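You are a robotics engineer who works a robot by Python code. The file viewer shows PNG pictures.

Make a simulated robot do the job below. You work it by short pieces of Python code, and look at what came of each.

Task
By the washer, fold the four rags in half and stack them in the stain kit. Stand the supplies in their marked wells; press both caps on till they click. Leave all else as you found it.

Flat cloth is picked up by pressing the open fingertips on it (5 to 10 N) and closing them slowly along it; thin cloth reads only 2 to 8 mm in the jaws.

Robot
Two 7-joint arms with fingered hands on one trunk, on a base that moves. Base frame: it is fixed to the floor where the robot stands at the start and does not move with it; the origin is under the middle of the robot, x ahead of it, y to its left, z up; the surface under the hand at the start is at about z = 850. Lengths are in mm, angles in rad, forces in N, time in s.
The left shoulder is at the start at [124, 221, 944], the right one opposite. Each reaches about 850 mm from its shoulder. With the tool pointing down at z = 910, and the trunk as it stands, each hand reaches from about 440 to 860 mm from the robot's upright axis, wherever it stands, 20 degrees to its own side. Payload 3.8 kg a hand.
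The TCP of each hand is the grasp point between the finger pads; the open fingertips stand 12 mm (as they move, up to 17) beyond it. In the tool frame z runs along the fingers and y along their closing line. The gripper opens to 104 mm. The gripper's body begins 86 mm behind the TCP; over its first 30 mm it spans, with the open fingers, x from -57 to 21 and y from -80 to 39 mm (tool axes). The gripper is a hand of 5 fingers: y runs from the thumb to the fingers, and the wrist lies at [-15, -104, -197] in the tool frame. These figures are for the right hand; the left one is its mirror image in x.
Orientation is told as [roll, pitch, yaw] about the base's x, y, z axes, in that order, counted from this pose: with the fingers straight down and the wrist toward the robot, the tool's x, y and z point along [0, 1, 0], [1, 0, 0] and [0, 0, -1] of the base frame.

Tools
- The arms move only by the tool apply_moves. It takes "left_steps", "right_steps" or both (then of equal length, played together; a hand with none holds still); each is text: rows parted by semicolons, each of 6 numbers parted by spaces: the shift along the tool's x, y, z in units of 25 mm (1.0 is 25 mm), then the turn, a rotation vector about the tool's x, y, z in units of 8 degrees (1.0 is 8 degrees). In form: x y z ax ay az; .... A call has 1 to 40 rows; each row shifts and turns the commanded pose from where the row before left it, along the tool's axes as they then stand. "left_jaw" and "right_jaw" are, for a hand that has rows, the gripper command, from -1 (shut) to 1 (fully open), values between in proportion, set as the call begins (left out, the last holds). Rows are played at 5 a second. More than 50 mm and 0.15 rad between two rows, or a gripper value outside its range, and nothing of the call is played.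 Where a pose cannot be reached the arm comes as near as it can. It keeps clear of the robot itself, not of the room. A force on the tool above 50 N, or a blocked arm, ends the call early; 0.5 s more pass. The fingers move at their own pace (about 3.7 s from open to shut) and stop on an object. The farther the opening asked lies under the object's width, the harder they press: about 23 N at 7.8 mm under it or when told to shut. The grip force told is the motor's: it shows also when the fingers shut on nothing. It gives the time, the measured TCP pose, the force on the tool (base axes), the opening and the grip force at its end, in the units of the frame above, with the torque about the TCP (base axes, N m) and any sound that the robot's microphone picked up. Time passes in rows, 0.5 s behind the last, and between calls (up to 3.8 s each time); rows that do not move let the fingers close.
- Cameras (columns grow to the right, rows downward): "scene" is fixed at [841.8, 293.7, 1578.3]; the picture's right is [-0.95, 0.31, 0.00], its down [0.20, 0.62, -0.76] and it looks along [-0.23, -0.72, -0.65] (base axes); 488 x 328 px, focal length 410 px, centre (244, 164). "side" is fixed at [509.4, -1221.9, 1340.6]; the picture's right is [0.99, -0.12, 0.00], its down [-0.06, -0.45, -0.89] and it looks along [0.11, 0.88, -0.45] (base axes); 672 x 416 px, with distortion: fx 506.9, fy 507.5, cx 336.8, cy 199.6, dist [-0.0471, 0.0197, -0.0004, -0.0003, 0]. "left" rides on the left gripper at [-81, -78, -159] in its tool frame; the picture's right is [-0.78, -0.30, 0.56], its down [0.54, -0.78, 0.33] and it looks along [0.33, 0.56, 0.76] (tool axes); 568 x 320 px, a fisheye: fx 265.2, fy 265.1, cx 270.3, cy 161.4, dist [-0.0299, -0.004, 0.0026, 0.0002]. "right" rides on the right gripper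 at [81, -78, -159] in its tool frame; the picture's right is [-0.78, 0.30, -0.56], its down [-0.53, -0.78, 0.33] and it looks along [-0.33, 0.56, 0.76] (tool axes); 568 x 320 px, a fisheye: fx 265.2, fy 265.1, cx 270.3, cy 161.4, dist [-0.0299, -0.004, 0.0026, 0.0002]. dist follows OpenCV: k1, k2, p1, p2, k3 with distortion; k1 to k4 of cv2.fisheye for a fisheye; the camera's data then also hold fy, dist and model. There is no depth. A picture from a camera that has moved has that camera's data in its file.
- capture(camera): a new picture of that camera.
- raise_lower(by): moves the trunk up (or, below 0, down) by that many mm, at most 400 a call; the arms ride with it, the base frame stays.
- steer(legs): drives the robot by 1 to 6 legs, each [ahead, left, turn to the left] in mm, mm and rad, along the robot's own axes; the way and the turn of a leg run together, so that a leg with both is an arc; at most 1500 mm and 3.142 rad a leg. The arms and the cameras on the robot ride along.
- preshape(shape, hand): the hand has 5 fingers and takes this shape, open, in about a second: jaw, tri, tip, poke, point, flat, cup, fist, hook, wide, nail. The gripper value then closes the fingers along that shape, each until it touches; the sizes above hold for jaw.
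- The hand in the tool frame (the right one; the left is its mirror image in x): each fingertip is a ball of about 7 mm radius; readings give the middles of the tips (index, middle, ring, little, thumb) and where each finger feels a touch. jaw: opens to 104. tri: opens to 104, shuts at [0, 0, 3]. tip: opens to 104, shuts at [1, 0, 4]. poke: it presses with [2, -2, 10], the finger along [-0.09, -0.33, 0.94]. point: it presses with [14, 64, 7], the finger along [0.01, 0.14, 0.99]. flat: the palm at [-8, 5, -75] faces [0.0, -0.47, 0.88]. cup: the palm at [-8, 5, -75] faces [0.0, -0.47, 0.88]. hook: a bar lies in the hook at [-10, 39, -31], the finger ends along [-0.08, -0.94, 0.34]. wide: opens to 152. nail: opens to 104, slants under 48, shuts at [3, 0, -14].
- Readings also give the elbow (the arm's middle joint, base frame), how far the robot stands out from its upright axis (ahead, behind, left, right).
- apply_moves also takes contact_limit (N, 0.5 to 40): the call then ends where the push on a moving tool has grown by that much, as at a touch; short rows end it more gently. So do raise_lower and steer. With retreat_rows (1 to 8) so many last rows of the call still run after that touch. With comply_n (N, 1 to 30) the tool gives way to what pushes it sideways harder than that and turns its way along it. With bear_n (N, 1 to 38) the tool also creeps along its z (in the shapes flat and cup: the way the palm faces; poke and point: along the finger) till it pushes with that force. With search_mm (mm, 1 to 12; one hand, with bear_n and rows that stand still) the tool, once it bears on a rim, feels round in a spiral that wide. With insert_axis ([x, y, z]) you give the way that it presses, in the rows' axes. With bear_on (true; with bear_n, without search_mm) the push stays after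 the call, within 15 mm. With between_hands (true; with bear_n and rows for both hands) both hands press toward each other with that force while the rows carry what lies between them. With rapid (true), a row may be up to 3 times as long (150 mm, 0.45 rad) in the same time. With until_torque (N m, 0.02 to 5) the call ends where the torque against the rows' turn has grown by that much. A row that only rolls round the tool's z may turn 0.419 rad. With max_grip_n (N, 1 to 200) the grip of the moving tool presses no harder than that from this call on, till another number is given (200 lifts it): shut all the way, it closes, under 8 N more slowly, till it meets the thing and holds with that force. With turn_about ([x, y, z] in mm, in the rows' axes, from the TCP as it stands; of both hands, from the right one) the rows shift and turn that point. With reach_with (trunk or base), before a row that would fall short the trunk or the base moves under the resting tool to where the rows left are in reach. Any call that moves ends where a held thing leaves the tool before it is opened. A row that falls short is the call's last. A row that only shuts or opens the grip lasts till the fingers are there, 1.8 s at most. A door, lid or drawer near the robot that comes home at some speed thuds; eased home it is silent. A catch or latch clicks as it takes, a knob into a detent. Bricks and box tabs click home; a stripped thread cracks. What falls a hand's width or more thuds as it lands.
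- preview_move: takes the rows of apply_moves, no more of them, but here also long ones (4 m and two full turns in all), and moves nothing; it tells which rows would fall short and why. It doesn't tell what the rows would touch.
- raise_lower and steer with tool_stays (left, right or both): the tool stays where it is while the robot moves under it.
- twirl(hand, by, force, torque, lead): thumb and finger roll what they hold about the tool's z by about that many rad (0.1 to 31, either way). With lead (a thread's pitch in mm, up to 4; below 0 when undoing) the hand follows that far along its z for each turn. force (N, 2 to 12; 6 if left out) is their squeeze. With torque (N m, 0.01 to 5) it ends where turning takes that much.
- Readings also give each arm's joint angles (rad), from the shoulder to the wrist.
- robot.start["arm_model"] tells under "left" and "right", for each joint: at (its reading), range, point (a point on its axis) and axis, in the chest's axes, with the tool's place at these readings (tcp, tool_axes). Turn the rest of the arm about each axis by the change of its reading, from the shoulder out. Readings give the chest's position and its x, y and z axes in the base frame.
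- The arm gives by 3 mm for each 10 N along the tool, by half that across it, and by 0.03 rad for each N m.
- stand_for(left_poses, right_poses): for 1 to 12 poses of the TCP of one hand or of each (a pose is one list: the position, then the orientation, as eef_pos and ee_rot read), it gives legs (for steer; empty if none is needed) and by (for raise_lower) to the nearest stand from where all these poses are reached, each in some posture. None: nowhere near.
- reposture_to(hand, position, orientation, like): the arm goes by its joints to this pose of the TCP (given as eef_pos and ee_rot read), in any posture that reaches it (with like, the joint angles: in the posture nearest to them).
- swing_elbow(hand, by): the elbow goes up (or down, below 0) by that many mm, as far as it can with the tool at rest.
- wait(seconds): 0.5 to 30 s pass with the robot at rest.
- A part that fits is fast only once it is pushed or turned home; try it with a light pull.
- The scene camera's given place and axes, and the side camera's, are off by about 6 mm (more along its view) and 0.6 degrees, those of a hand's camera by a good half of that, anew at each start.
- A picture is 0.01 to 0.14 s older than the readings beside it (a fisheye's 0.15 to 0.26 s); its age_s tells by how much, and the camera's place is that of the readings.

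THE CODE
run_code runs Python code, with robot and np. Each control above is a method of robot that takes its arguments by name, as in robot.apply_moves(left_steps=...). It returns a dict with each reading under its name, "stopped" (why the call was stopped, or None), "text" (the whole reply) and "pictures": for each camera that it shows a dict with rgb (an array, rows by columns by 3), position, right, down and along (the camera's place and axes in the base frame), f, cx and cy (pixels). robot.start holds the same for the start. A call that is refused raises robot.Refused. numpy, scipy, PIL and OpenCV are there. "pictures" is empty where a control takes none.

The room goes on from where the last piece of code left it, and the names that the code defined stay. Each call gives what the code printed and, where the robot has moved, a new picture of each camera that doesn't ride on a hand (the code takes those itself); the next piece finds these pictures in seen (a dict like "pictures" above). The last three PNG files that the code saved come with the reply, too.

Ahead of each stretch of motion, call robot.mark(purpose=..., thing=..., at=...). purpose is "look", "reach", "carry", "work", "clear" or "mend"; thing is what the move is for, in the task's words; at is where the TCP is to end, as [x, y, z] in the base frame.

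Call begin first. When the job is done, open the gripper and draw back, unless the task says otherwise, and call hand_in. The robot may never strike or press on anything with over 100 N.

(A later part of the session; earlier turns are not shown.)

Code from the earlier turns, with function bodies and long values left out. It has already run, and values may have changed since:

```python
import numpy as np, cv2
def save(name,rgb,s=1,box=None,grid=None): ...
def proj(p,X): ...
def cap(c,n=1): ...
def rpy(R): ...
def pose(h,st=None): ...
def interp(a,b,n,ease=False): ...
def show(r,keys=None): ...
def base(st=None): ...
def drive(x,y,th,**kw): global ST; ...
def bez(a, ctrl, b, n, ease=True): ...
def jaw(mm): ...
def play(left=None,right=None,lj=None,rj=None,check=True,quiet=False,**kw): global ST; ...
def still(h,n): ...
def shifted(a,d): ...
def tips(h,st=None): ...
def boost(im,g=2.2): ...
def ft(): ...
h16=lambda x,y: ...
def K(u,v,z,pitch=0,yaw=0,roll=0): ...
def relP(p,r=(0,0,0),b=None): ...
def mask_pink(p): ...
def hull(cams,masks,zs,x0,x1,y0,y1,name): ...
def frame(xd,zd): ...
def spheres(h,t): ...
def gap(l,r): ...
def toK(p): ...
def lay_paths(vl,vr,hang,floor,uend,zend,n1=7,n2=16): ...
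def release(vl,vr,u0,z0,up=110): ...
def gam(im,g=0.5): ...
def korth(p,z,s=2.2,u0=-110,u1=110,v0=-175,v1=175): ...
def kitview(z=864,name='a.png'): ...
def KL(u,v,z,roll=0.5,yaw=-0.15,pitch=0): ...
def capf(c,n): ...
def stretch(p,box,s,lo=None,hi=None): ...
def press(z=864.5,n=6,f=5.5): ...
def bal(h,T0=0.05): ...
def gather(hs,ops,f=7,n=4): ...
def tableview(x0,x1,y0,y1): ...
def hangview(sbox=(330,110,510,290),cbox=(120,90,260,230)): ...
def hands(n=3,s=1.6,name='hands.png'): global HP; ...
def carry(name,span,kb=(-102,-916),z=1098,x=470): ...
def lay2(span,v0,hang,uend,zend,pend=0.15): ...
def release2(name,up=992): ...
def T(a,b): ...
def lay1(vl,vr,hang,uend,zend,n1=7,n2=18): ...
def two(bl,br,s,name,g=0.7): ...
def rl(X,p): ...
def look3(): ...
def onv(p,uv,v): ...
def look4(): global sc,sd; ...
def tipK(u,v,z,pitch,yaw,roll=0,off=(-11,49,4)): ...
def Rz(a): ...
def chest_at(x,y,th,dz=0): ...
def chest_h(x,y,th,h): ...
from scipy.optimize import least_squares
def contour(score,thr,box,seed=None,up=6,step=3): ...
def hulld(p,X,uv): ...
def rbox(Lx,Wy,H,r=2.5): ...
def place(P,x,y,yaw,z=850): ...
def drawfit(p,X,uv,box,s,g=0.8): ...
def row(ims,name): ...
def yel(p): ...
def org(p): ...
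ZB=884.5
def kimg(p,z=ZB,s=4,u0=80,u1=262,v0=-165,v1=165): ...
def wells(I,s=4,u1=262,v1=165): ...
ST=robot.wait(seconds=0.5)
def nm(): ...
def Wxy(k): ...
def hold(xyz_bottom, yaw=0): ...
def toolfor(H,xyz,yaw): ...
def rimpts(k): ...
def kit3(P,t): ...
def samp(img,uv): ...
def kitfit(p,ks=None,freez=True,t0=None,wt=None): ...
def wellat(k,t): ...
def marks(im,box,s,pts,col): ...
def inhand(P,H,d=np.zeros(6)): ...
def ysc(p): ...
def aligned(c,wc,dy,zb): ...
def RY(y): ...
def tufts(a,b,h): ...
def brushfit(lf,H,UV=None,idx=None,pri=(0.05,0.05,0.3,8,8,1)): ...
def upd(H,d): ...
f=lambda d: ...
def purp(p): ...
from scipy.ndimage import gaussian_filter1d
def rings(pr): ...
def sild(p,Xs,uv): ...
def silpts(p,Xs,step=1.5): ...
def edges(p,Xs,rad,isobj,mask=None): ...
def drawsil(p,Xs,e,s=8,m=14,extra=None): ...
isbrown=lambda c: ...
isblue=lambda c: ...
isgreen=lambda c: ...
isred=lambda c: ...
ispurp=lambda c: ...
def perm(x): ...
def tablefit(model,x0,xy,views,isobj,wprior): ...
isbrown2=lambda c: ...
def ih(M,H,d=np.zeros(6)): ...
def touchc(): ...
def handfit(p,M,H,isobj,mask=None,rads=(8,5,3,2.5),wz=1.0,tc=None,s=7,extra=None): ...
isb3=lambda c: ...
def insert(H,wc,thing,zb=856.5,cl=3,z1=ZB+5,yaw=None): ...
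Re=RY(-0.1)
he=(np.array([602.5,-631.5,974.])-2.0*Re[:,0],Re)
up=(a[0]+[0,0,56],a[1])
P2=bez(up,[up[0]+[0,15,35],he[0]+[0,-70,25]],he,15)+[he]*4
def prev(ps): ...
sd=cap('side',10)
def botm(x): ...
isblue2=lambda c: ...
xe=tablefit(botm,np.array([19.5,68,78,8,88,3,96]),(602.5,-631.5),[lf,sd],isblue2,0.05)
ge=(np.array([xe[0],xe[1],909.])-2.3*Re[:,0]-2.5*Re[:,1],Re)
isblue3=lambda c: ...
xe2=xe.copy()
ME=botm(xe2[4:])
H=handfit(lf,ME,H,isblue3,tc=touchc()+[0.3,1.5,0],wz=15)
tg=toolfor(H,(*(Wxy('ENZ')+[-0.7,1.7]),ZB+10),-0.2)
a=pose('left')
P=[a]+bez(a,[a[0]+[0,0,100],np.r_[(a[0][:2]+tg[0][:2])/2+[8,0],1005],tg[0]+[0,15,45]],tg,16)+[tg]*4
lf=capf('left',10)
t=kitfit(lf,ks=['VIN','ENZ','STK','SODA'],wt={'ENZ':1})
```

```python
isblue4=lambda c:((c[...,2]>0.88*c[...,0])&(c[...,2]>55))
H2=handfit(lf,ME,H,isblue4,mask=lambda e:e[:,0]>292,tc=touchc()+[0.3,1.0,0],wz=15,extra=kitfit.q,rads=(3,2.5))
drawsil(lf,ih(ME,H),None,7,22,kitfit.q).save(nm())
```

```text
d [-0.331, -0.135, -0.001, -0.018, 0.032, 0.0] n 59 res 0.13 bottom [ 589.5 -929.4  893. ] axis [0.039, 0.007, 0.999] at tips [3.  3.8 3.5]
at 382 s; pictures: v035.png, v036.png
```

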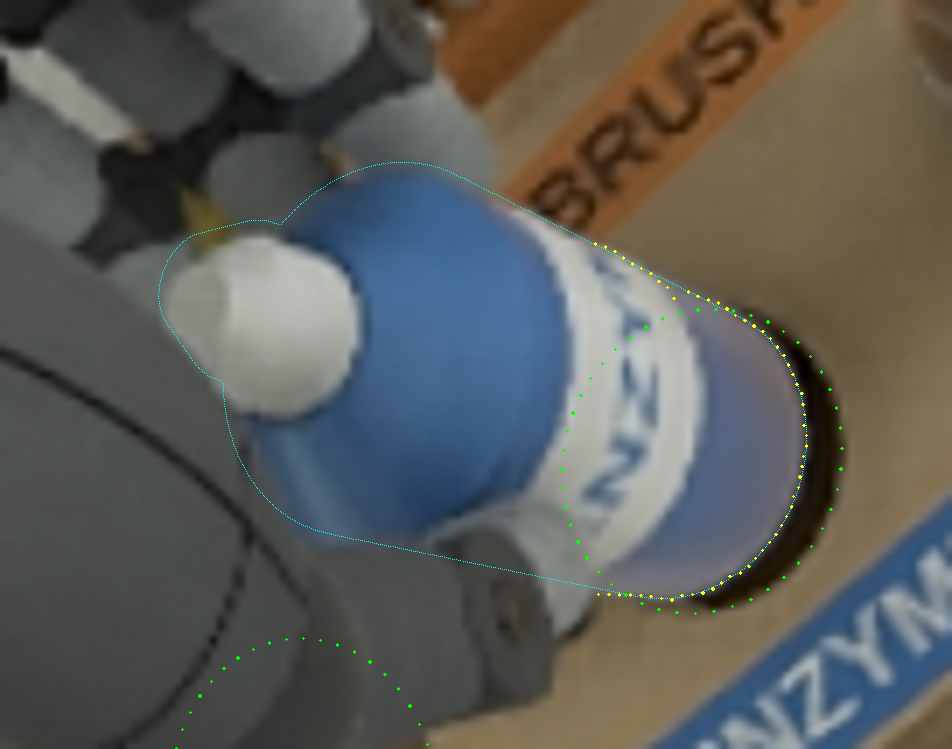

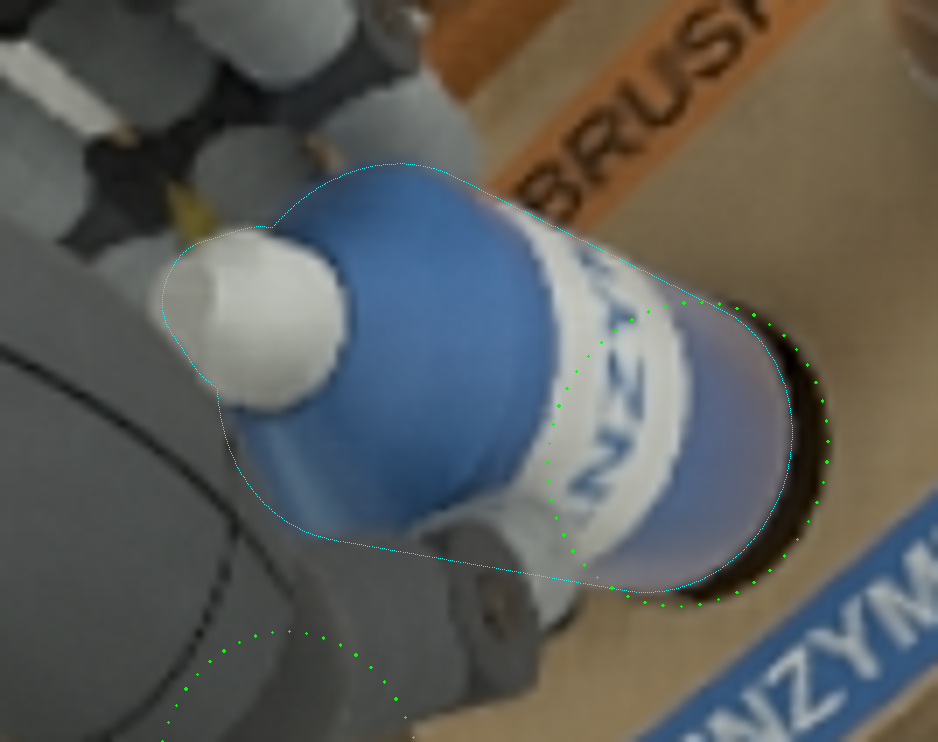

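```python
H=upd(H,np.array([-0.2,-0.1,0,0,0,0]))
insert(H,wellat('ENZ',t),'enzyme')
lf=capf('left',6); drawsil(lf,ih(ME,H),None,6,30).save(nm())
```

```text
from [ 589.6 -929.3  893. ] to [ 590.2 -928.9  884. ]
t 385.2 stopped: stopped in row 11 (left hand): the force on the tool changed by as much as was asked; the commanded pose now lies on the row's line, as far along as the tool got
left [588.3, -930.6, 921.1] [-0.007, 0.009, -0.299] F [-0.1, -0.2, 0.2] T [0.04, -0.02, 0.01] w 32.1 g 15.3 q [1.138, 0.911, -0.904, 1.998, 0.749, -1.553, 1.045] el [419.8, -575.8, 1031.8]
{'left_touch': [[-3.8, 20.2, 3.9], [10.3, 19.7, 4.1], None, None, [0.5, -17.7, 3.9]], "left joints allow a turn about the tool's z of": [3.665, -2.269], 'trunk travel left (down, up)': [-207.0, 249.0], 'robot x, y, heading': [13.0, -856.0, -0.496], 'stands out': [610.0, 380.0, 520.0, 570.0], 'chest position': [24.8, -860.2, 1133.4], 'stopped in row 11 (left hand)': "the force on the tool changed by as much as was asked; the commanded pose now lies on the row's line, as far along as the tool got"}
bottom [ 591.  -929.4  861. ] [[-3.8, 20.2, 3.9], [10.3, 19.7, 4.1], None, None, [0.5, -17.7, 3.9]]
at 385 s; pictures: scene, side, v037.png
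```

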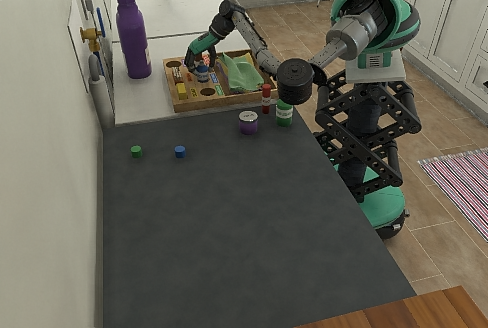

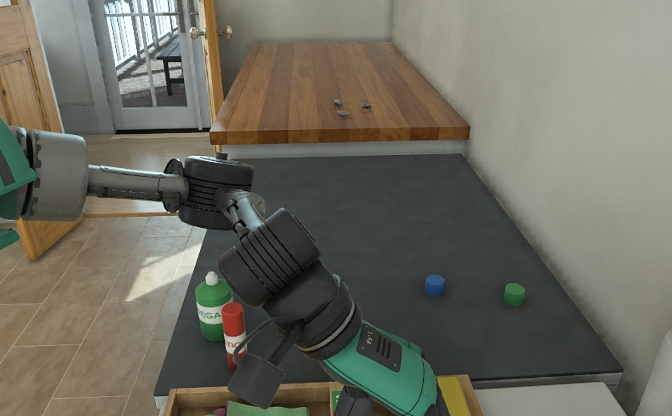

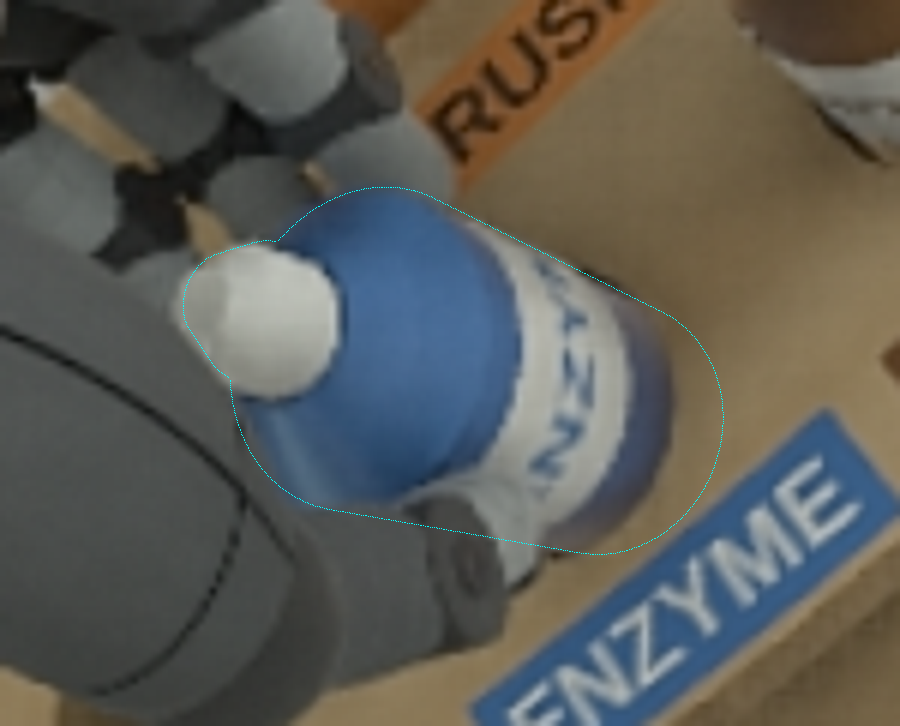

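```python
a=pose('left'); up=(a[0]+[0,0,52],a[1])
B2=(-20,-900,-0.15); b=base()
def viaB(p,yaw,B): # pose now that rides to p at base B
    rel=Rz(-B[2])@(np.array(p,float)-[B[0],B[1],0]); return (np.array([b[0],b[1],0])+Rz(b[2])@rel,RY(yaw-B[2]+b[2]))
pre=viaB((524,-654,982),-0.2,B2); print(pre[0])
robot.mark(purpose='clear',thing='enzyme',at=[float(v) for v in up[0]])
play(left=still('left',3)+interp(a,up,3),lj=jaw(56),quiet=True)
robot.mark(purpose='reach',thing='soda',at=[524.,-654.,935.])
play(left=bez(up,[up[0]+[0,10,22]],pre,6),lj=jaw(72),quiet=True)
drive(*B2); show()
```

```text
[ 608.19 -809.07  982.  ]
Traceback (most recent call last):
  File "code162", line 10, in <module>
    drive(*B2); show()
                ~~~~^^
TypeError: show() missing 1 required positional argument: 'r'
at 391 s; pictures: scene, side
```

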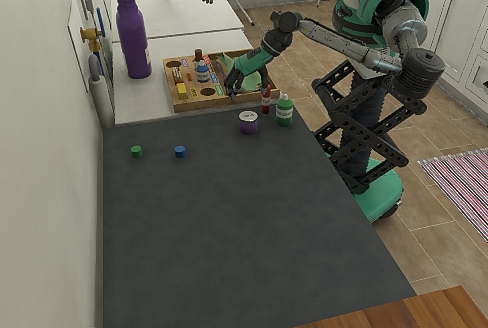

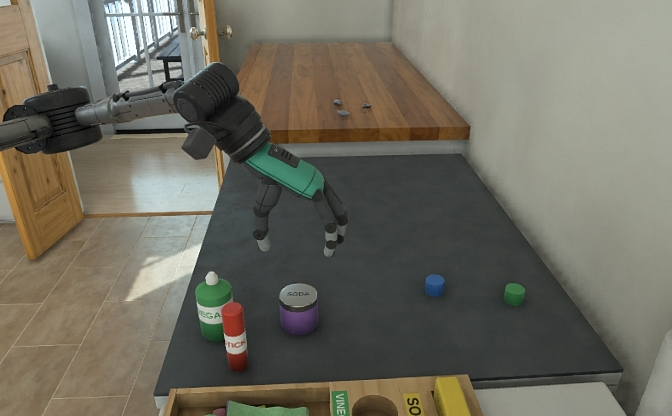

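```python
show(ST)
lf=capf('left',10); sd=cap('side',10)
save(nm(),gam(lf['rgb'],0.8),2)
def sodam(x): return [rings([(x[0]-1.5,0),(x[0],1.5),(x[0],x[1])]),rings([(x[2],x[1]),(x[2],x[3]-.7),(x[2]-.7,x[3])])]
issoda=lambda c:(c[...,2]>1.12*c[...,1])|(c.min(-1)>100)
xs=tablefit(sodam,np.array([26,42,26,51]),(524,-652),[lf,sd],issoda,0.1)
```

```text
t 391.4 stopped: None
left [525.4, -649.7, 981.7] [-0.007, 0.004, -0.2] F [0.1, -0.1, 0.3] T [0.02, 0.04, 0.01] w 72.9 g 0.0 q [1.011, 1.37, -0.63, 2.054, 1.223, -1.281, 0.567] el [177.1, -416.2, 1095.1]
right [435.1, -1300.1, 1016.0] [0.005, -0.094, 0.752] F [0.2, 0.0, 0.9] T [-0.06, 0.07, 0.01] w 84.9 g 0.1 q [1.335, 1.377, -0.906, 1.703, 1.95, -1.236, -0.611] el [40.0, -1413.1, 1113.1]
{'trunk travel left (down, up)': [-207.0, 249.0], 'robot x, y, heading': [-20.0, -894.6, -0.151], 'stands out': [590.0, 360.0, 580.0, 570.0], 'chest position': [-5.7, -898.5, 1133.4]}
[526.2, -650.6, -0.4, 5.2, 27.3, 39.9, 26.7, 50.7] [54, 99] 0.03910433757373255
at 391 s; pictures: v038.png, v039.png
```

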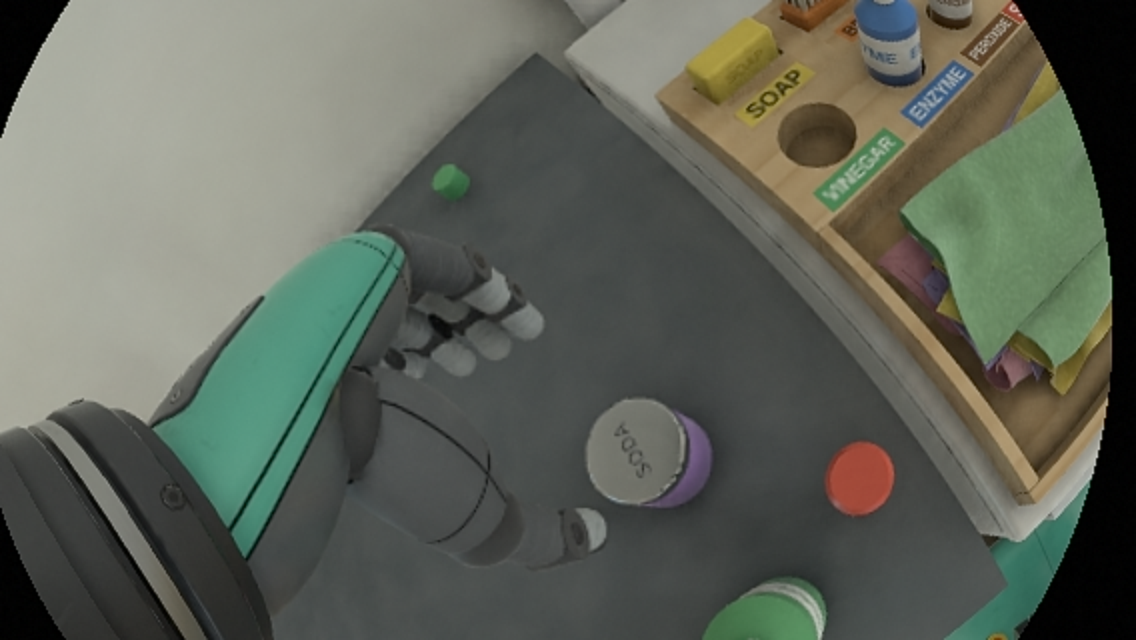

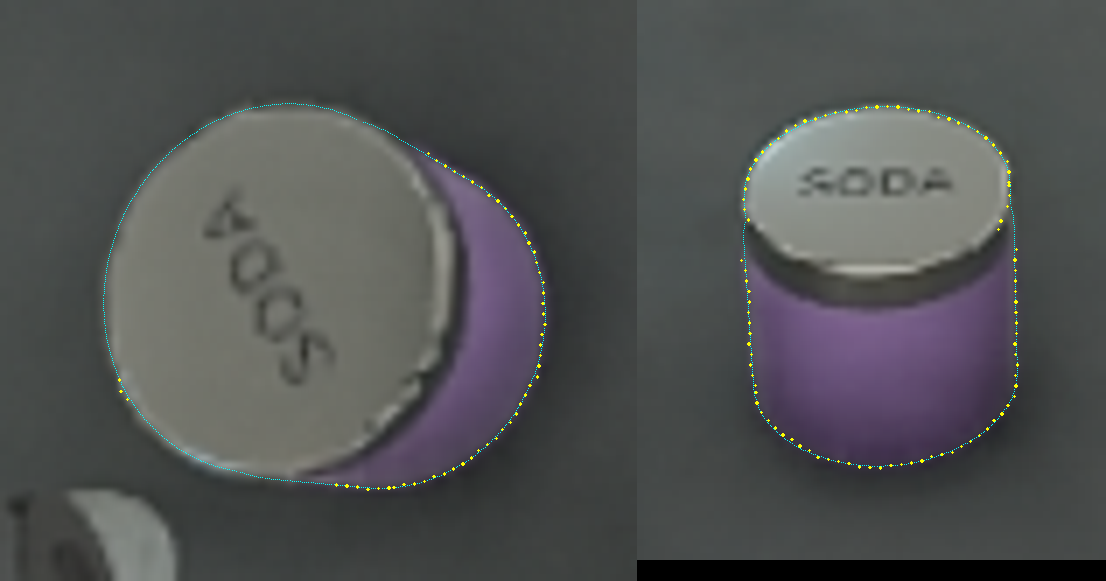

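```python
Rs=RY(-0.2)
gs=(np.array([xs[0],xs[1],889.5])-2.3*Rs[:,0]-2.5*Rs[:,1],Rs)
robot.mark(purpose='reach',thing='soda',at=[float(v) for v in gs[0]])
play(left=interp(pose('left'),gs,7,ease=True),lj=jaw(67),contact_limit=4)
if ST['stopped'] is None:
    play(left=[gs]*8,lj=jaw(38),max_grip_n=15)
    print(ST['left_touch'],ST['left_fingertips'],touchc())
lf=capf('left',10)
MS=sodam([26.7,40,26.6,50.7]); H=hold((xs[0],xs[1],850),0)
issoda2=lambda c:(c[...,2]>1.12*c[...,1])|((c.min(-1)>88)&(c[...,0]>c[...,2]+2))
H2=handfit(lf,MS,H,issoda2,tc=touchc()+[0.3,1.2,0],wz=15,rads=(6,4,2.5))
```

```text
t 395.5 stopped: None
left [523.1, -652.6, 889.6] [0.002, 0.001, -0.201] F [0.0, 0.0, 0.5] T [0.03, 0.02, 0.01] w 68.1 g 0.0 q [0.827, 1.396, -0.726, 2.075, 1.049, -1.056, 0.656] el [165.9, -413.1, 1086.1]
{"left joints allow a turn about the tool's z of": [3.316, -2.443], 'trunk travel left (down, up)': [-207.0, 249.0], 'robot x, y, heading': [-20.0, -894.5, -0.151], 'stands out': [580.0, 360.0, 580.0, 570.0], 'chest position': [-5.8, -898.5, 1133.4]}
t 397.6 stopped: None
left [523.7, -652.0, 889.6] [0.002, 0.003, -0.201] F [0.1, 0.1, 0.4] T [0.01, 0.03, 0.0] w 44.7 g 14.9 q [0.827, 1.395, -0.726, 2.072, 1.051, -1.054, 0.653] el [165.9, -413.1, 1084.9]
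{'left_mean force': [0.08, -0.08, 0.54], 'left_touch': [[-4.6, 26.0, 4.0], [10.7, 26.9, 3.4], None, None, [-1.1, -26.2, 2.4]], 'right_mean force': [0.19, -0.01, 0.96], "left joints allow a turn about the tool's z of": [3.316, -2.443], 'trunk travel left (down, up)': [-207.0, 249.0], 'robot x, y, heading': [-20.0, -894.5, -0.151], 'stands out': [580.0, 360.0, 580.0, 570.0], 'chest position': [-5.8, -898.5, 1133.5]}
[[-4.6, 26.0, 4.0], [10.7, 26.9, 3.4], None, None, [-1.1, -26.2, 2.4]] [[-7.2, 30.2, 4.3], [11.2, 30.6, 4.0], [27.1, 24.2, 0.3], [43.1, 25.5, -11.8], [0.0, -32.6, 3.6]] [ 4.58  0.4  27.2 ]
d [-0.029, -1.09, -0.002, -0.005, 0.059, 0.0] n 63 res 0.22 bottom [ 525.1 -650.4  850. ] axis [0.059, 0.005, 0.998] at tips [2.5 3.1 3.5]
at 398 s; pictures: scene, side, v040.png
```

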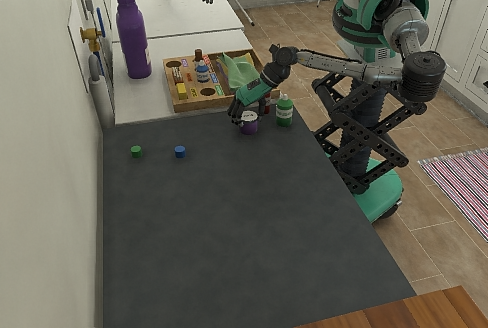

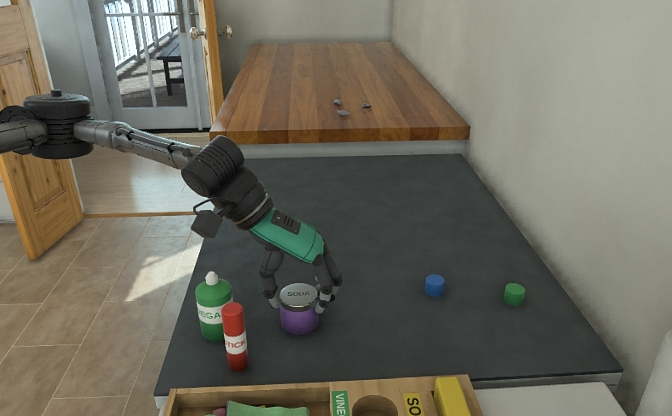

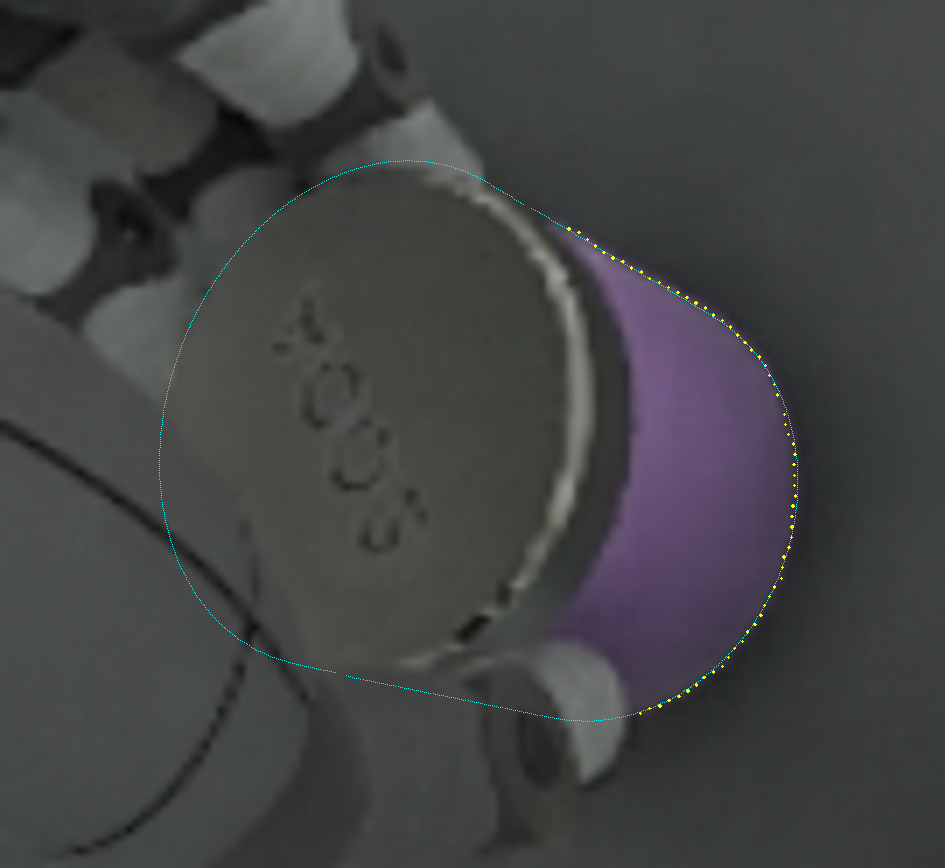

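```python
def ringd(p,X,uv):
    q=proj(p,X); q2=np.roll(q,-1,0); d=q2-q; t=np.clip(((uv[:,None]-q[None])*d).sum(2)/(d*d).sum(1),0,1)
    return np.linalg.norm(uv[:,None]-(q+t[...,None]*d),axis=2).min(1)
def lidedge(p,X):
    q=proj(p,X); cen=q.mean(0); n=q-cen; n/=np.linalg.norm(n,axis=1)[:,None]; s=np.arange(-4,4.01,.25)
    I=samp(p['rgb'],q[:,None]+s[None,:,None]*n[:,None]); S=(I[...,0]+I[...,2])/2-I[...,1]
    G=gaussian_filter1d(S,2,axis=1,order=1,mode='nearest'); j=G.argmax(1); ok=(G.max(1)>1.0)&(j>0)&(j<len(s)-1)&(S[:,-1]>14)&(S[:,0]<8)
    return (q+s[j][:,None]*n)[ok]
_a2=np.linspace(0,2*np.pi,160,endpoint=False)
def ring(r,z): return np.c_[r*np.cos(_a2),r*np.sin(_a2),np.full(160,z)]
sdS=cap('side',10)
# lid edge height from the side camera
Xs_=lambda z:ring(26.6,z)+[xs[0]+xs[2],xs[1]+xs[3],850]
e=lidedge(sd,Xs_(42)); zl=least_squares(lambda z:hulld(sd,Xs_(z[0]),e),[42]).x[0]; print('lid edge',zl,len(e))
def sodafit(lf,H,isobj=lambda c:(c[...,2]>1.12*c[...,1]),extra=None,mask=None):
    d=np.zeros(6); M=[MS[0]]
    for rad in (5,3,2.5):
        e=edges(lf,ih(MS,H,d),rad,isobj,mask); e2=lidedge(lf,inhand(ring(26.6,zl),H,d)[0])
        f=lambda v:np.r_[sild(lf,ih(MS,H,np.r_[v,0]),e),hulld(lf,inhand(ring(26.6,zl),H,np.r_[v,0])[0],e2),v[2]*10,v[3]*8,v[4]*8]
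        r=least_squares(f,d[:5],loss='cauchy',f_scale=0.6,x_scale=[1,1,1,.02,.02]); d=np.r_[r.x,0]
    H2=upd(H,d); _,c,Ro=inhand(M[0],H2); print(np.round(d,3).tolist(),len(e),len(e2),np.median(abs(r.fun)),np.round(c,1),np.round(Ro[:,2],3).tolist())
    drawsil(lf,ih(MS,H2),np.vstack([e,e2]),7,22,extra).save(nm()); return H2
H2=sodafit(lf,H)
```

```text
lid edge 40.384186486131675 45
[0.021, -0.541, -0.005, -0.012, 0.013, 0.0] 62 35 0.24075182789857053 [ 525.7 -650.4  850. ] [0.013, 0.012, 1.0]
at 398 s; pictures: v041.png
```

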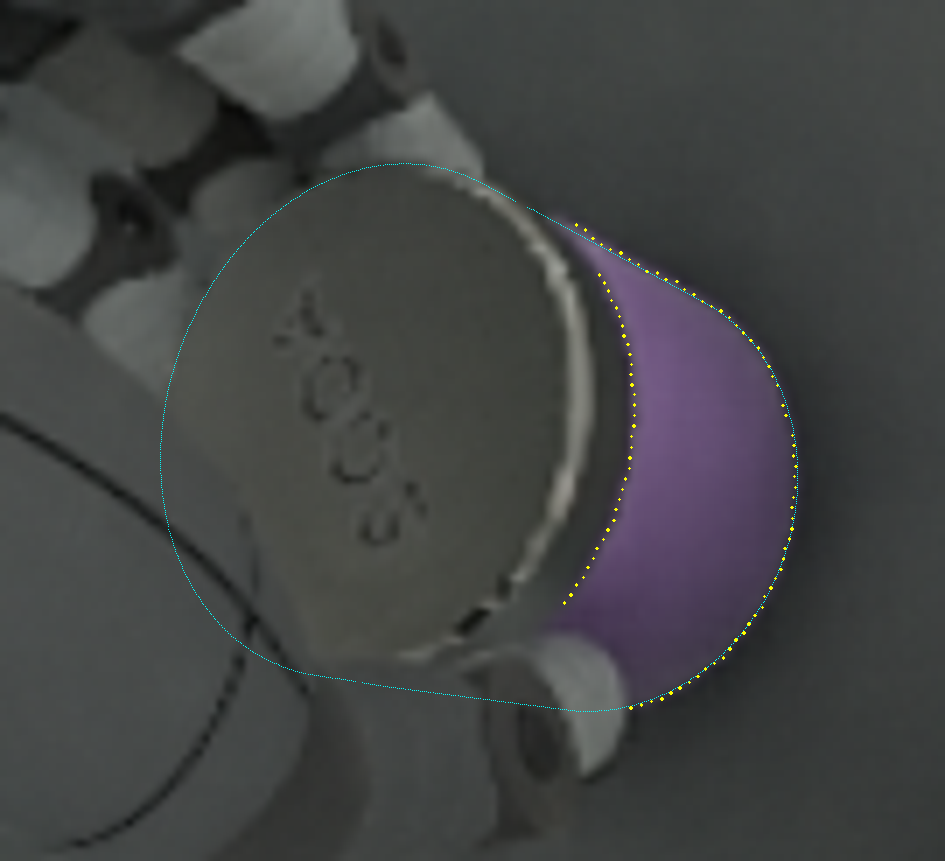

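```python
H=upd(H,np.array([0,-0.4,0,0,0,0]))
def handS(w):
    yt=w/2+7; S=[]
    for x,z in ((-6,4),(11,4),(28,0),(43,-12)):
        S+=[(x,yt,z,8),(x,yt+7,z-19,9),(x,yt*.6+30,z-44,10),(x,32,-80,12)]
    S+=[(0,-yt,3,8),(0,-yt-6,-20,10),(0,-yt*.6-22,-50,15),(0,-50,-90,25),(17,-20,-110,40),(-81,-78,-159,30)]
    return np.array(S,float)
OB={'ENZ':(*Wxy('ENZ'),20,940),'ENZn':(*Wxy('ENZ'),8,954),'PER':(*Wxy('PER'),16,933),'PERc':(*Wxy('PER'),12.5,954),'stick':(443,-724,13,944),'vin':(412,-652,24,935),'vinn':(412,-652,8,950),
 'laun1':(790,-1100,42,1130),'laun2':(785,-1150,47,1130),'soap1':(677,-845,16,908),'soap2':(675,-877,16,908),'br1':(673,-935,16,912),'br2':(671,-962,16,912),'br3':(669,-990,16,912)}
def clear(P,w,H=None,R=0,skip=(),top=4):
    out={}
    P=list(P); Pd=[P[0]]+[q for i in range(1,len(P)) for q in interp(P[i-1],P[i],3)]
    for p,Rr in Pd:
        S=handS(w); X=S[:,:3]@Rr.T+p; rr=S[:,3]
        if H is not None:
            Y=(np.vstack([ring(R,0)[::8],ring(R,20)[::8]])@H[1].T+H[0])@Rr.T+p; X=np.vstack([X,Y]); rr=np.r_[rr,np.zeros(len(Y))]
        for k,(x,y,r,zt) in OB.items():
            if k in skip: continue
            dr=np.hypot(X[:,0]-x,X[:,1]-y)-r; dz=X[:,2]-zt
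            dd=np.where((dr>0)|(dz>0),np.hypot(np.maximum(dr,0),np.maximum(dz,0)),np.maximum(dr,dz))-rr
            if dd.min()<out.get(k,(1e9,))[0]: out[k]=(round(float(dd.min()),1),int(dd.argmin()),np.round(p).tolist())
    print(sorted(out.items(),key=lambda a:a[1][0])[:top])
tg=toolfor(H,(*(Wxy('SODA')+[-0.7,1.5]),ZB+10),0.0)
a=pose('left'); print(tg[0],rpy(tg[1]))
P=bez(a,[a[0]+[0,0,150],np.array([640,-860,1040.]),tg[0]+[0,0,150]],tg,22)+[tg]*4
clear([a]+P,53,H,27,top=7); clear([tg,(tg[0]-[0,0,35],tg[1])],68)
prev(P[:-4]+[(tg[0]-[0,0,35],tg[1])])
```

```text
[  662.62 -1073.7    934.1 ] [ 0.   0.  -0.2]
[('laun1', (28.1, 2, [663.0, -1074.0, 934.0])), ('vin', (32.3, 18, [524.0, -652.0, 890.0])), ('br3', (37.2, 27, [662.0, -1070.0, 960.0])), ('vinn', (38.1, 19, [524.0, -652.0, 890.0])), ('laun2', (38.8, 2, [663.0, -1074.0, 934.0])), ('PERc', (40.3, 32, [653.0, -1017.0, 1020.0])), ('ENZn', (44.3, 32, [632.0, -933.0, 1037.0]))]
[('laun1', (23.6, 2, [663.0, -1074.0, 899.0])), ('laun2', (34.8, 2, [663.0, -1074.0, 934.0])), ('PERc', (37.7, 19, [663.0, -1074.0, 899.0])), ('PER', (37.9, 18, [663.0, -1074.0, 899.0]))]
every row is in reach
left fingertips at the last pose, as now bent (base frame): [[691.0, -1087.0, 898.0], [695.0, -1069.0, 898.0], [692.0, -1052.0, 902.0], [697.0, -1037.0, 914.0], [631.0, -1068.0, 899.0]]
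at 398 s; pictures: scene, side
```

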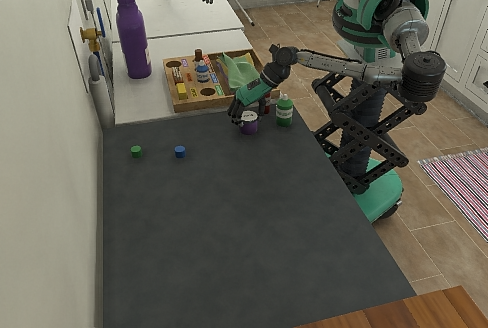

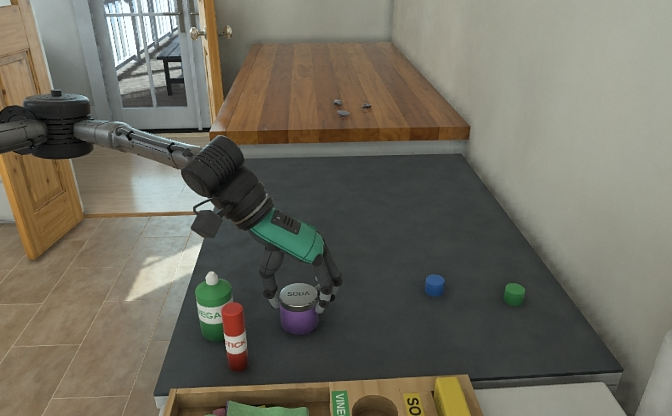

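```python
P=bez(a,[a[0]+[0,0,130],np.array([640,-860,1025.]),tg[0]+[0,0,130]],tg,22)+[tg]*4
clear([a]+P,53,H,27,top=4)
robot.mark(purpose='carry',thing='soda',at=[float(v) for v in tg[0]])
play(left=P)
lf=capf('left',10); t=kitfit(lf,ks=['STK','SODA'],wt={'SODA':1},t0=[-0.7,1.5,0,0],freez=False)
print(wellat('SODA',t),ST['left_touch'])
save(nm(),gam(lf['rgb'],0.8),2)
H2=sodafit(lf,H,isobj=lambda c:(c[...,2]>0.98*c[...,1])&(c[...,0]>1.1*c[...,1]),extra=kitfit.q)
```

```text
[('laun1', (28.1, 2, [663.0, -1074.0, 934.0])), ('ENZn', (29.5, 33, [629.0, -921.0, 1022.0])), ('vin', (32.3, 18, [524.0, -652.0, 890.0])), ('PERc', (32.7, 32, [650.0, -1003.0, 1013.0]))]
t 403.0 stopped: None
left [663.3, -1073.5, 937.0] [0.003, -0.003, -0.202] F [0.0, 0.1, -0.7] T [0.01, 0.03, 0.01] w 44.4 g 14.7 q [1.679, -0.164, -1.379, 0.593, 0.937, -1.147, 0.77] el [334.1, -802.1, 1118.2]
{'left_mean force': [0.04, -0.13, -0.74], 'left_touch': [[-5.0, 26.0, 4.3], [9.3, 26.0, 4.6], None, None, [-0.2, -27.0, 3.7]], 'right_mean force': [0.22, 0.01, 0.94], "left joints allow a turn about the tool's z of": [0.698, -0.175], 'trunk travel left (down, up)': [-207.0, 249.0], 'robot x, y, heading': [-20.0, -894.5, -0.151], 'stands out': [770.0, 360.0, 340.0, 570.0], 'chest position': [-5.9, -898.4, 1134.4]}
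kit [-1.29  2.21  0.   -0.  ] n {'STK': 36, 'SODA': 12} res 0.08
[  664.25 -1071.41   884.5 ] [[-5.0, 26.0, 4.3], [9.3, 26.0, 4.6], None, None, [-0.2, -27.0, 3.7]]
[0.278, -0.563, -0.004, -0.012, 0.014, 0.0] 63 36 0.10366899009798969 [  665.1 -1071.6   897.4] [0.008, 0.012, 1.0]
at 403 s; pictures: scene, side, v042.png, v043.png
```

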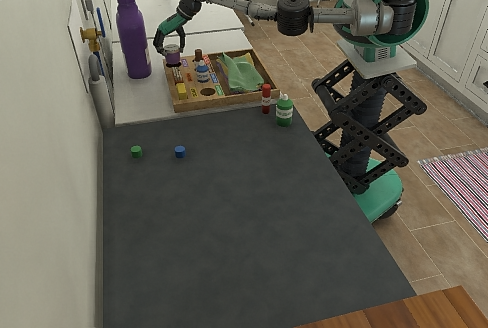

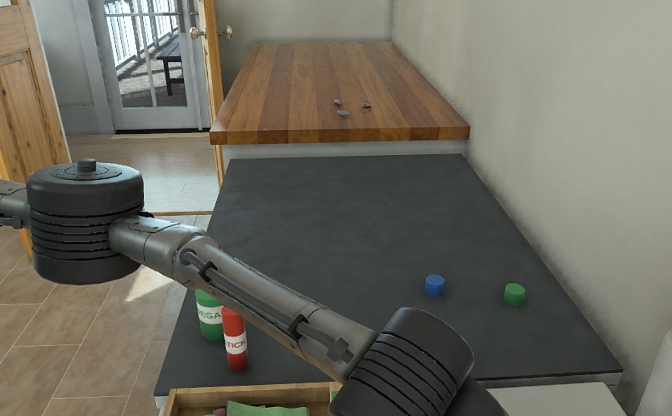

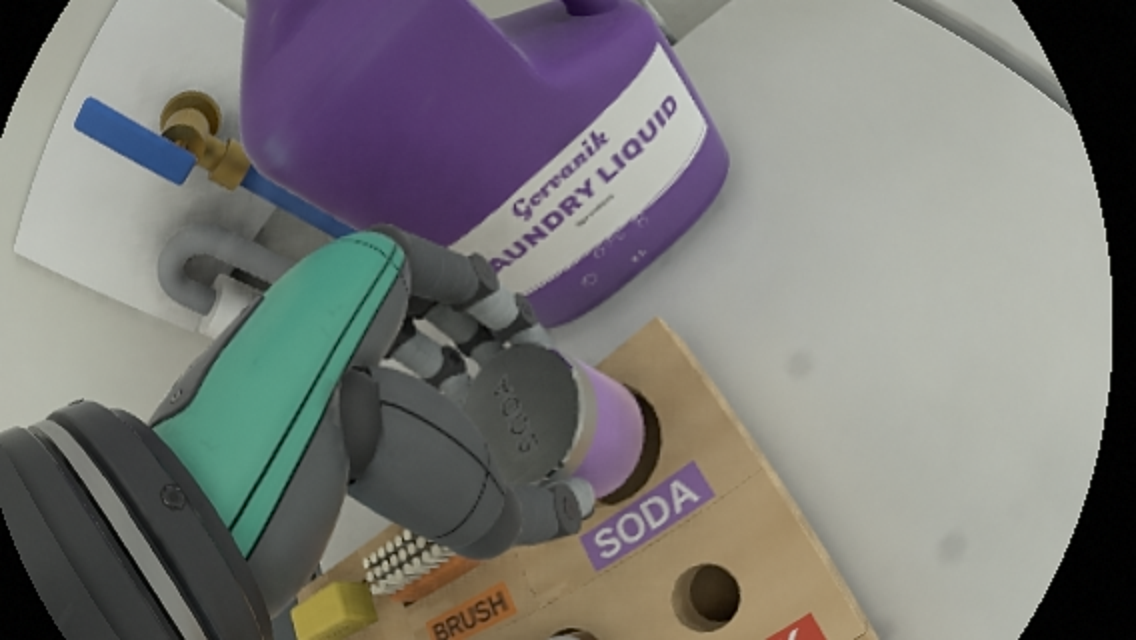

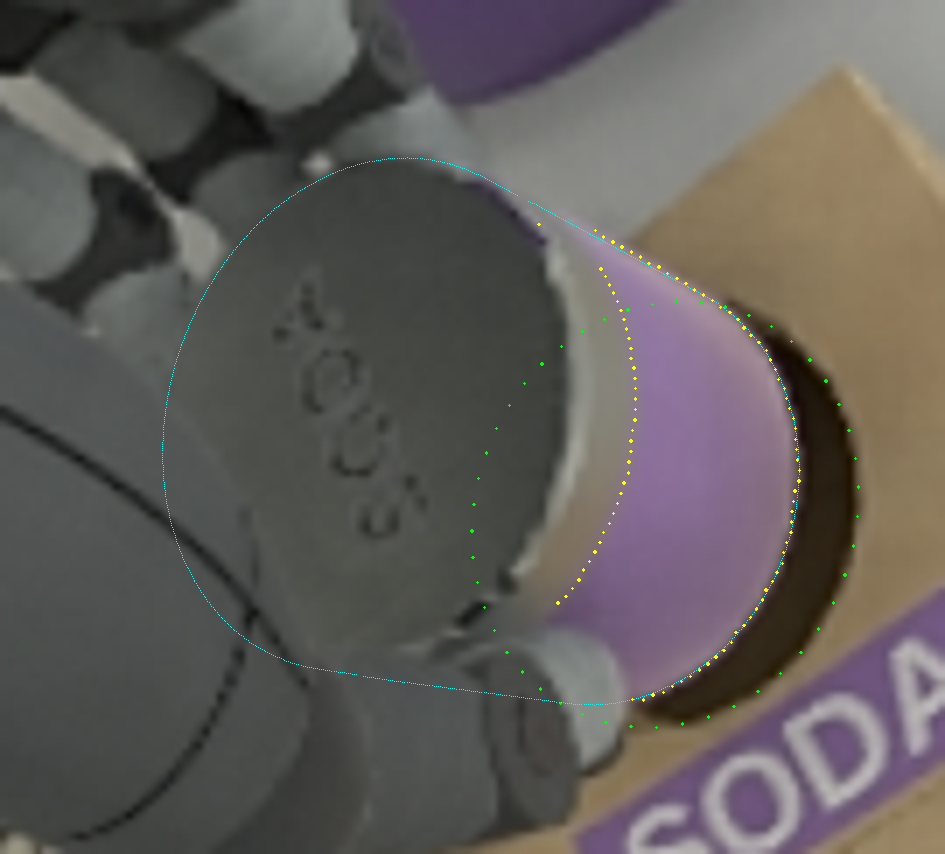

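```python
H=upd(H,np.array([0.2,-0.3,0,-0.004,0.005,0]))
insert(H,wellat('SODA',t)+[0.2,0.1,0],'soda',z1=ZB+6)
lf=capf('left',6); drawsil(lf,ih(MS,H),None,6,30).save(nm())
```

```text
from [  665.4 -1071.7   897.4] to [  664.5 -1071.3   884.5]
t 405.9 stopped: stopped in row 11 (left hand): the force on the tool changed by as much as was asked; the commanded pose now lies on the row's line, as far along as the tool got
left [661.5, -1073.7, 900.3] [0.003, -0.005, -0.201] F [1.2, -0.5, -0.2] T [-0.01, -0.01, 0.01] w 42.9 g 15.0 q [1.646, -0.155, -1.477, 0.606, 0.972, -1.08, 0.819] el [334.0, -799.1, 1105.0]
{'left_touch': [[-3.4, 25.5, 5.0], [9.1, 26.1, 5.3], None, None, [0.0, -27.4, 2.6]], "left joints allow a turn about the tool's z of": [0.698, -0.175], 'trunk travel left (down, up)': [-207.0, 249.0], 'robot x, y, heading': [-19.9, -894.5, -0.151], 'stands out': [770.0, 360.0, 340.0, 570.0], 'chest position': [-5.7, -898.4, 1133.9], 'stopped in row 11 (left hand)': "the force on the tool changed by as much as was asked; the commanded pose now lies on the row's line, as far along as the tool got"}
bottom [  663.7 -1072.    860.7] [[-3.4, 25.5, 5.0], [9.1, 26.1, 5.3], None, None, [0.0, -27.4, 2.6]]
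at 406 s; pictures: scene, side, v044.png
```

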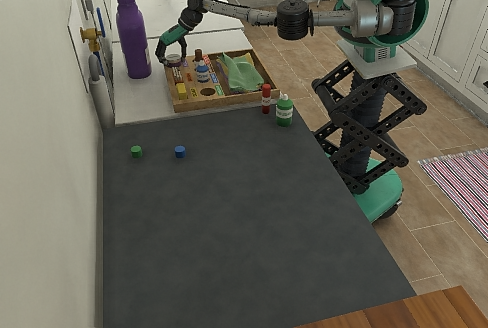

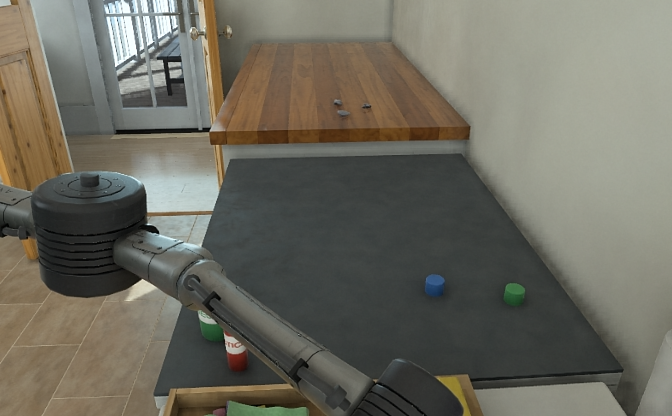

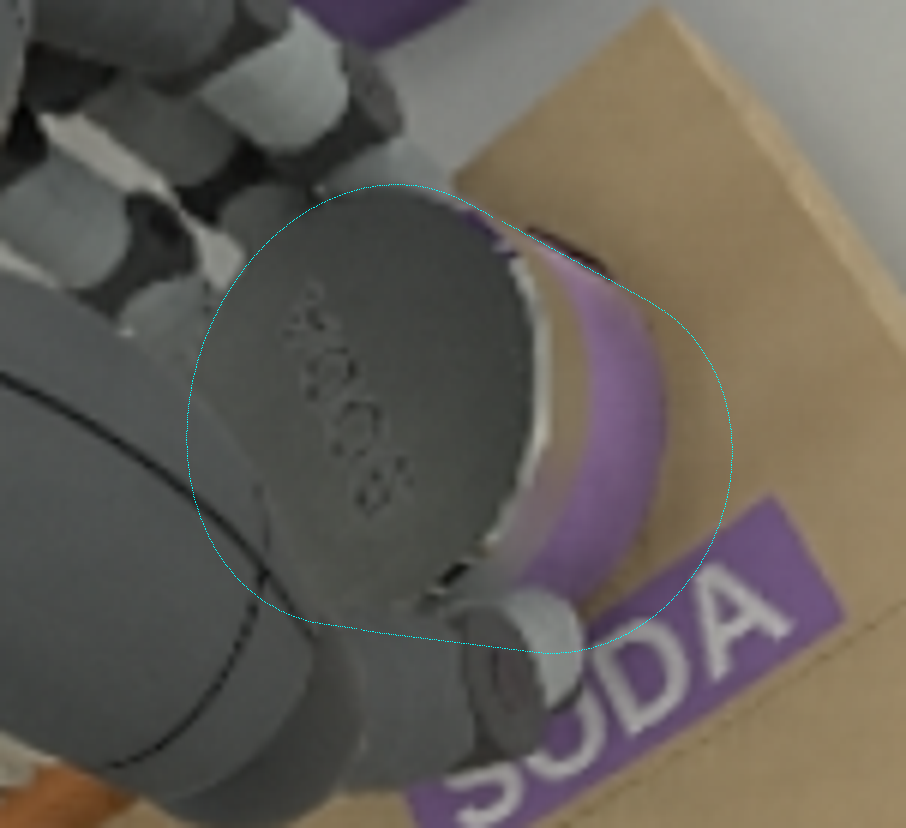

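```python
OB['soda']=(*Wxy('SODA'),27,912)
a=pose('left'); up=(a[0]+[0,0,36],a[1]); Rk=RY(-0.4)
hk=(np.array([442.5,-724.5,974.])-2.3*Rk[:,0]-2.5*Rk[:,1],Rk); gk=(hk[0]-[0,0,56],Rk)
P2=bez(up,[up[0]+[0,0,100],np.array([560,-900,1010.]),hk[0]+[25,-45,25]],hk,20)+[hk]*4
clear([up]+P2,64,skip=('soda',)); clear([hk,gk],44,skip=('stick',))
for yw in (-0.2,-0.4,-0.6):
    R_=RY(yw); w_=(np.r_[Wxy('STK'),928]-2.3*R_[:,0]-2.5*R_[:,1],R_); clear([(w_[0]+[0,0,50],R_),w_],44)
prev([up]+P2[:-4]+interp(hk,gk,2)+[hk]+interp(hk,(np.r_[Wxy('STK'),1000],Rk),8)+interp((np.r_[Wxy('STK'),1000],Rk),(np.r_[Wxy('STK'),926],Rk),2))
```

```text
[('laun1', (26.2, 2, [662.0, -1074.0, 936.0])), ('stick', (27.5, 4, [439.0, -726.0, 974.0])), ('PERc', (28.4, 16, [639.0, -1036.0, 991.0])), ('laun2', (37.0, 2, [662.0, -1074.0, 936.0]))]
[('vin', (26.3, 17, [439.0, -726.0, 918.0])), ('vinn', (39.1, 18, [439.0, -726.0, 918.0])), ('ENZ', (182.6, 2, [439.0, -726.0, 918.0])), ('ENZn', (193.8, 2, [439.0, -726.0, 918.0]))]
[('PER', (21.9, 12, [579.0, -1076.0, 928.0])), ('soda', (23.1, 4, [579.0, -1076.0, 928.0])), ('PERc', (24.6, 12, [579.0, -1076.0, 928.0])), ('br3', (55.0, 12, [579.0, -1076.0, 928.0]))]
[('soda', (20.5, 8, [579.0, -1075.0, 928.0])), ('PER', (31.4, 12, [579.0, -1075.0, 928.0])), ('PERc', (34.3, 12, [579.0, -1075.0, 928.0])), ('br3', (56.1, 12, [579.0, -1075.0, 928.0]))]
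[('soda', (17.9, 8, [579.0, -1075.0, 928.0])), ('PER', (37.1, 16, [579.0, -1075.0, 928.0])), ('PERc', (38.5, 17, [579.0, -1075.0, 928.0])), ('br3', (59.9, 12, [579.0, -1075.0, 928.0]))]
every row is in reach
left fingertips at the last pose, as now bent (base frame): [[609.0, -1090.0, 920.0], [614.0, -1076.0, 920.0], [615.0, -1058.0, 925.0], [624.0, -1044.0, 937.0], [553.0, -1061.0, 923.0]]
at 406 s; pictures: scene, side
```

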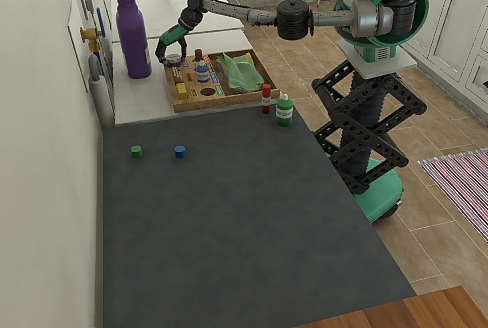

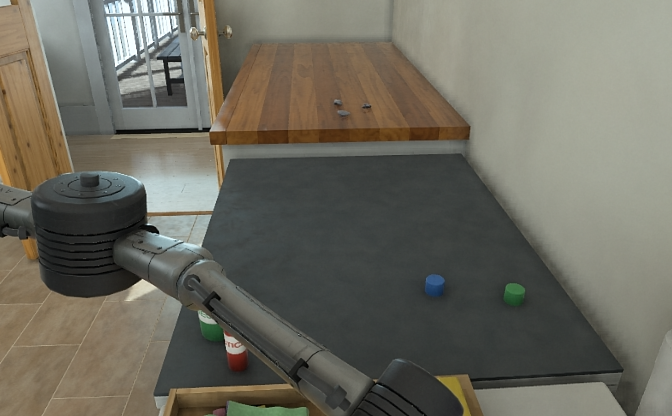

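```python
robot.mark(purpose='clear',thing='soda',at=[float(v) for v in up[0]])
play(left=still('left',4)+interp(a,up,2),lj=jaw(65),quiet=True)
robot.mark(purpose='reach',thing='stick',at=[float(v) for v in hk[0]])
play(left=P2,lj=jaw(48))
lf=capf('left',10); sd=cap('side',10)
save(nm(),gam(lf['rgb'],0.8),2)
def stkm(x): return [rings([(x[0]-1,0),(x[0],1),(x[0],x[1]-1),(x[0]-1,x[1])])]
isred2=lambda c:(c[...,0]>1.2*c[...,1])|(c.min(-1)>150)
xk=tablefit(stkm,np.array([12.7,94]),(442.5,-724.5),[lf,sd],isred2,0.1)
```

```text
t 413.2 stopped: None
left [439.0, -726.0, 974.8] [-0.002, 0.004, -0.392] F [0.1, -0.1, 0.3] T [0.02, 0.02, 0.02] w 48.0 g 0.2 q [1.609, 1.487, -1.288, 2.377, 1.281, -1.18, 0.702] el [158.8, -407.0, 1130.8]
{'left_mean force': [-0.02, -0.02, 0.23], 'right_mean force': [0.2, 0.2, 0.94], "left joints allow a turn about the tool's z of": [3.665, -2.269], 'trunk travel left (down, up)': [-207.0, 249.0], 'robot x, y, heading': [-20.0, -894.5, -0.151], 'stands out': [580.0, 360.0, 580.0, 570.0], 'chest position': [-6.5, -898.1, 1135.2]}
[441.5, -723.0, -0.0, 4.3, 13.1, 92.9] [95, 92] 0.2374693389631375
at 413 s; pictures: scene, side, v045.png, v046.png
```

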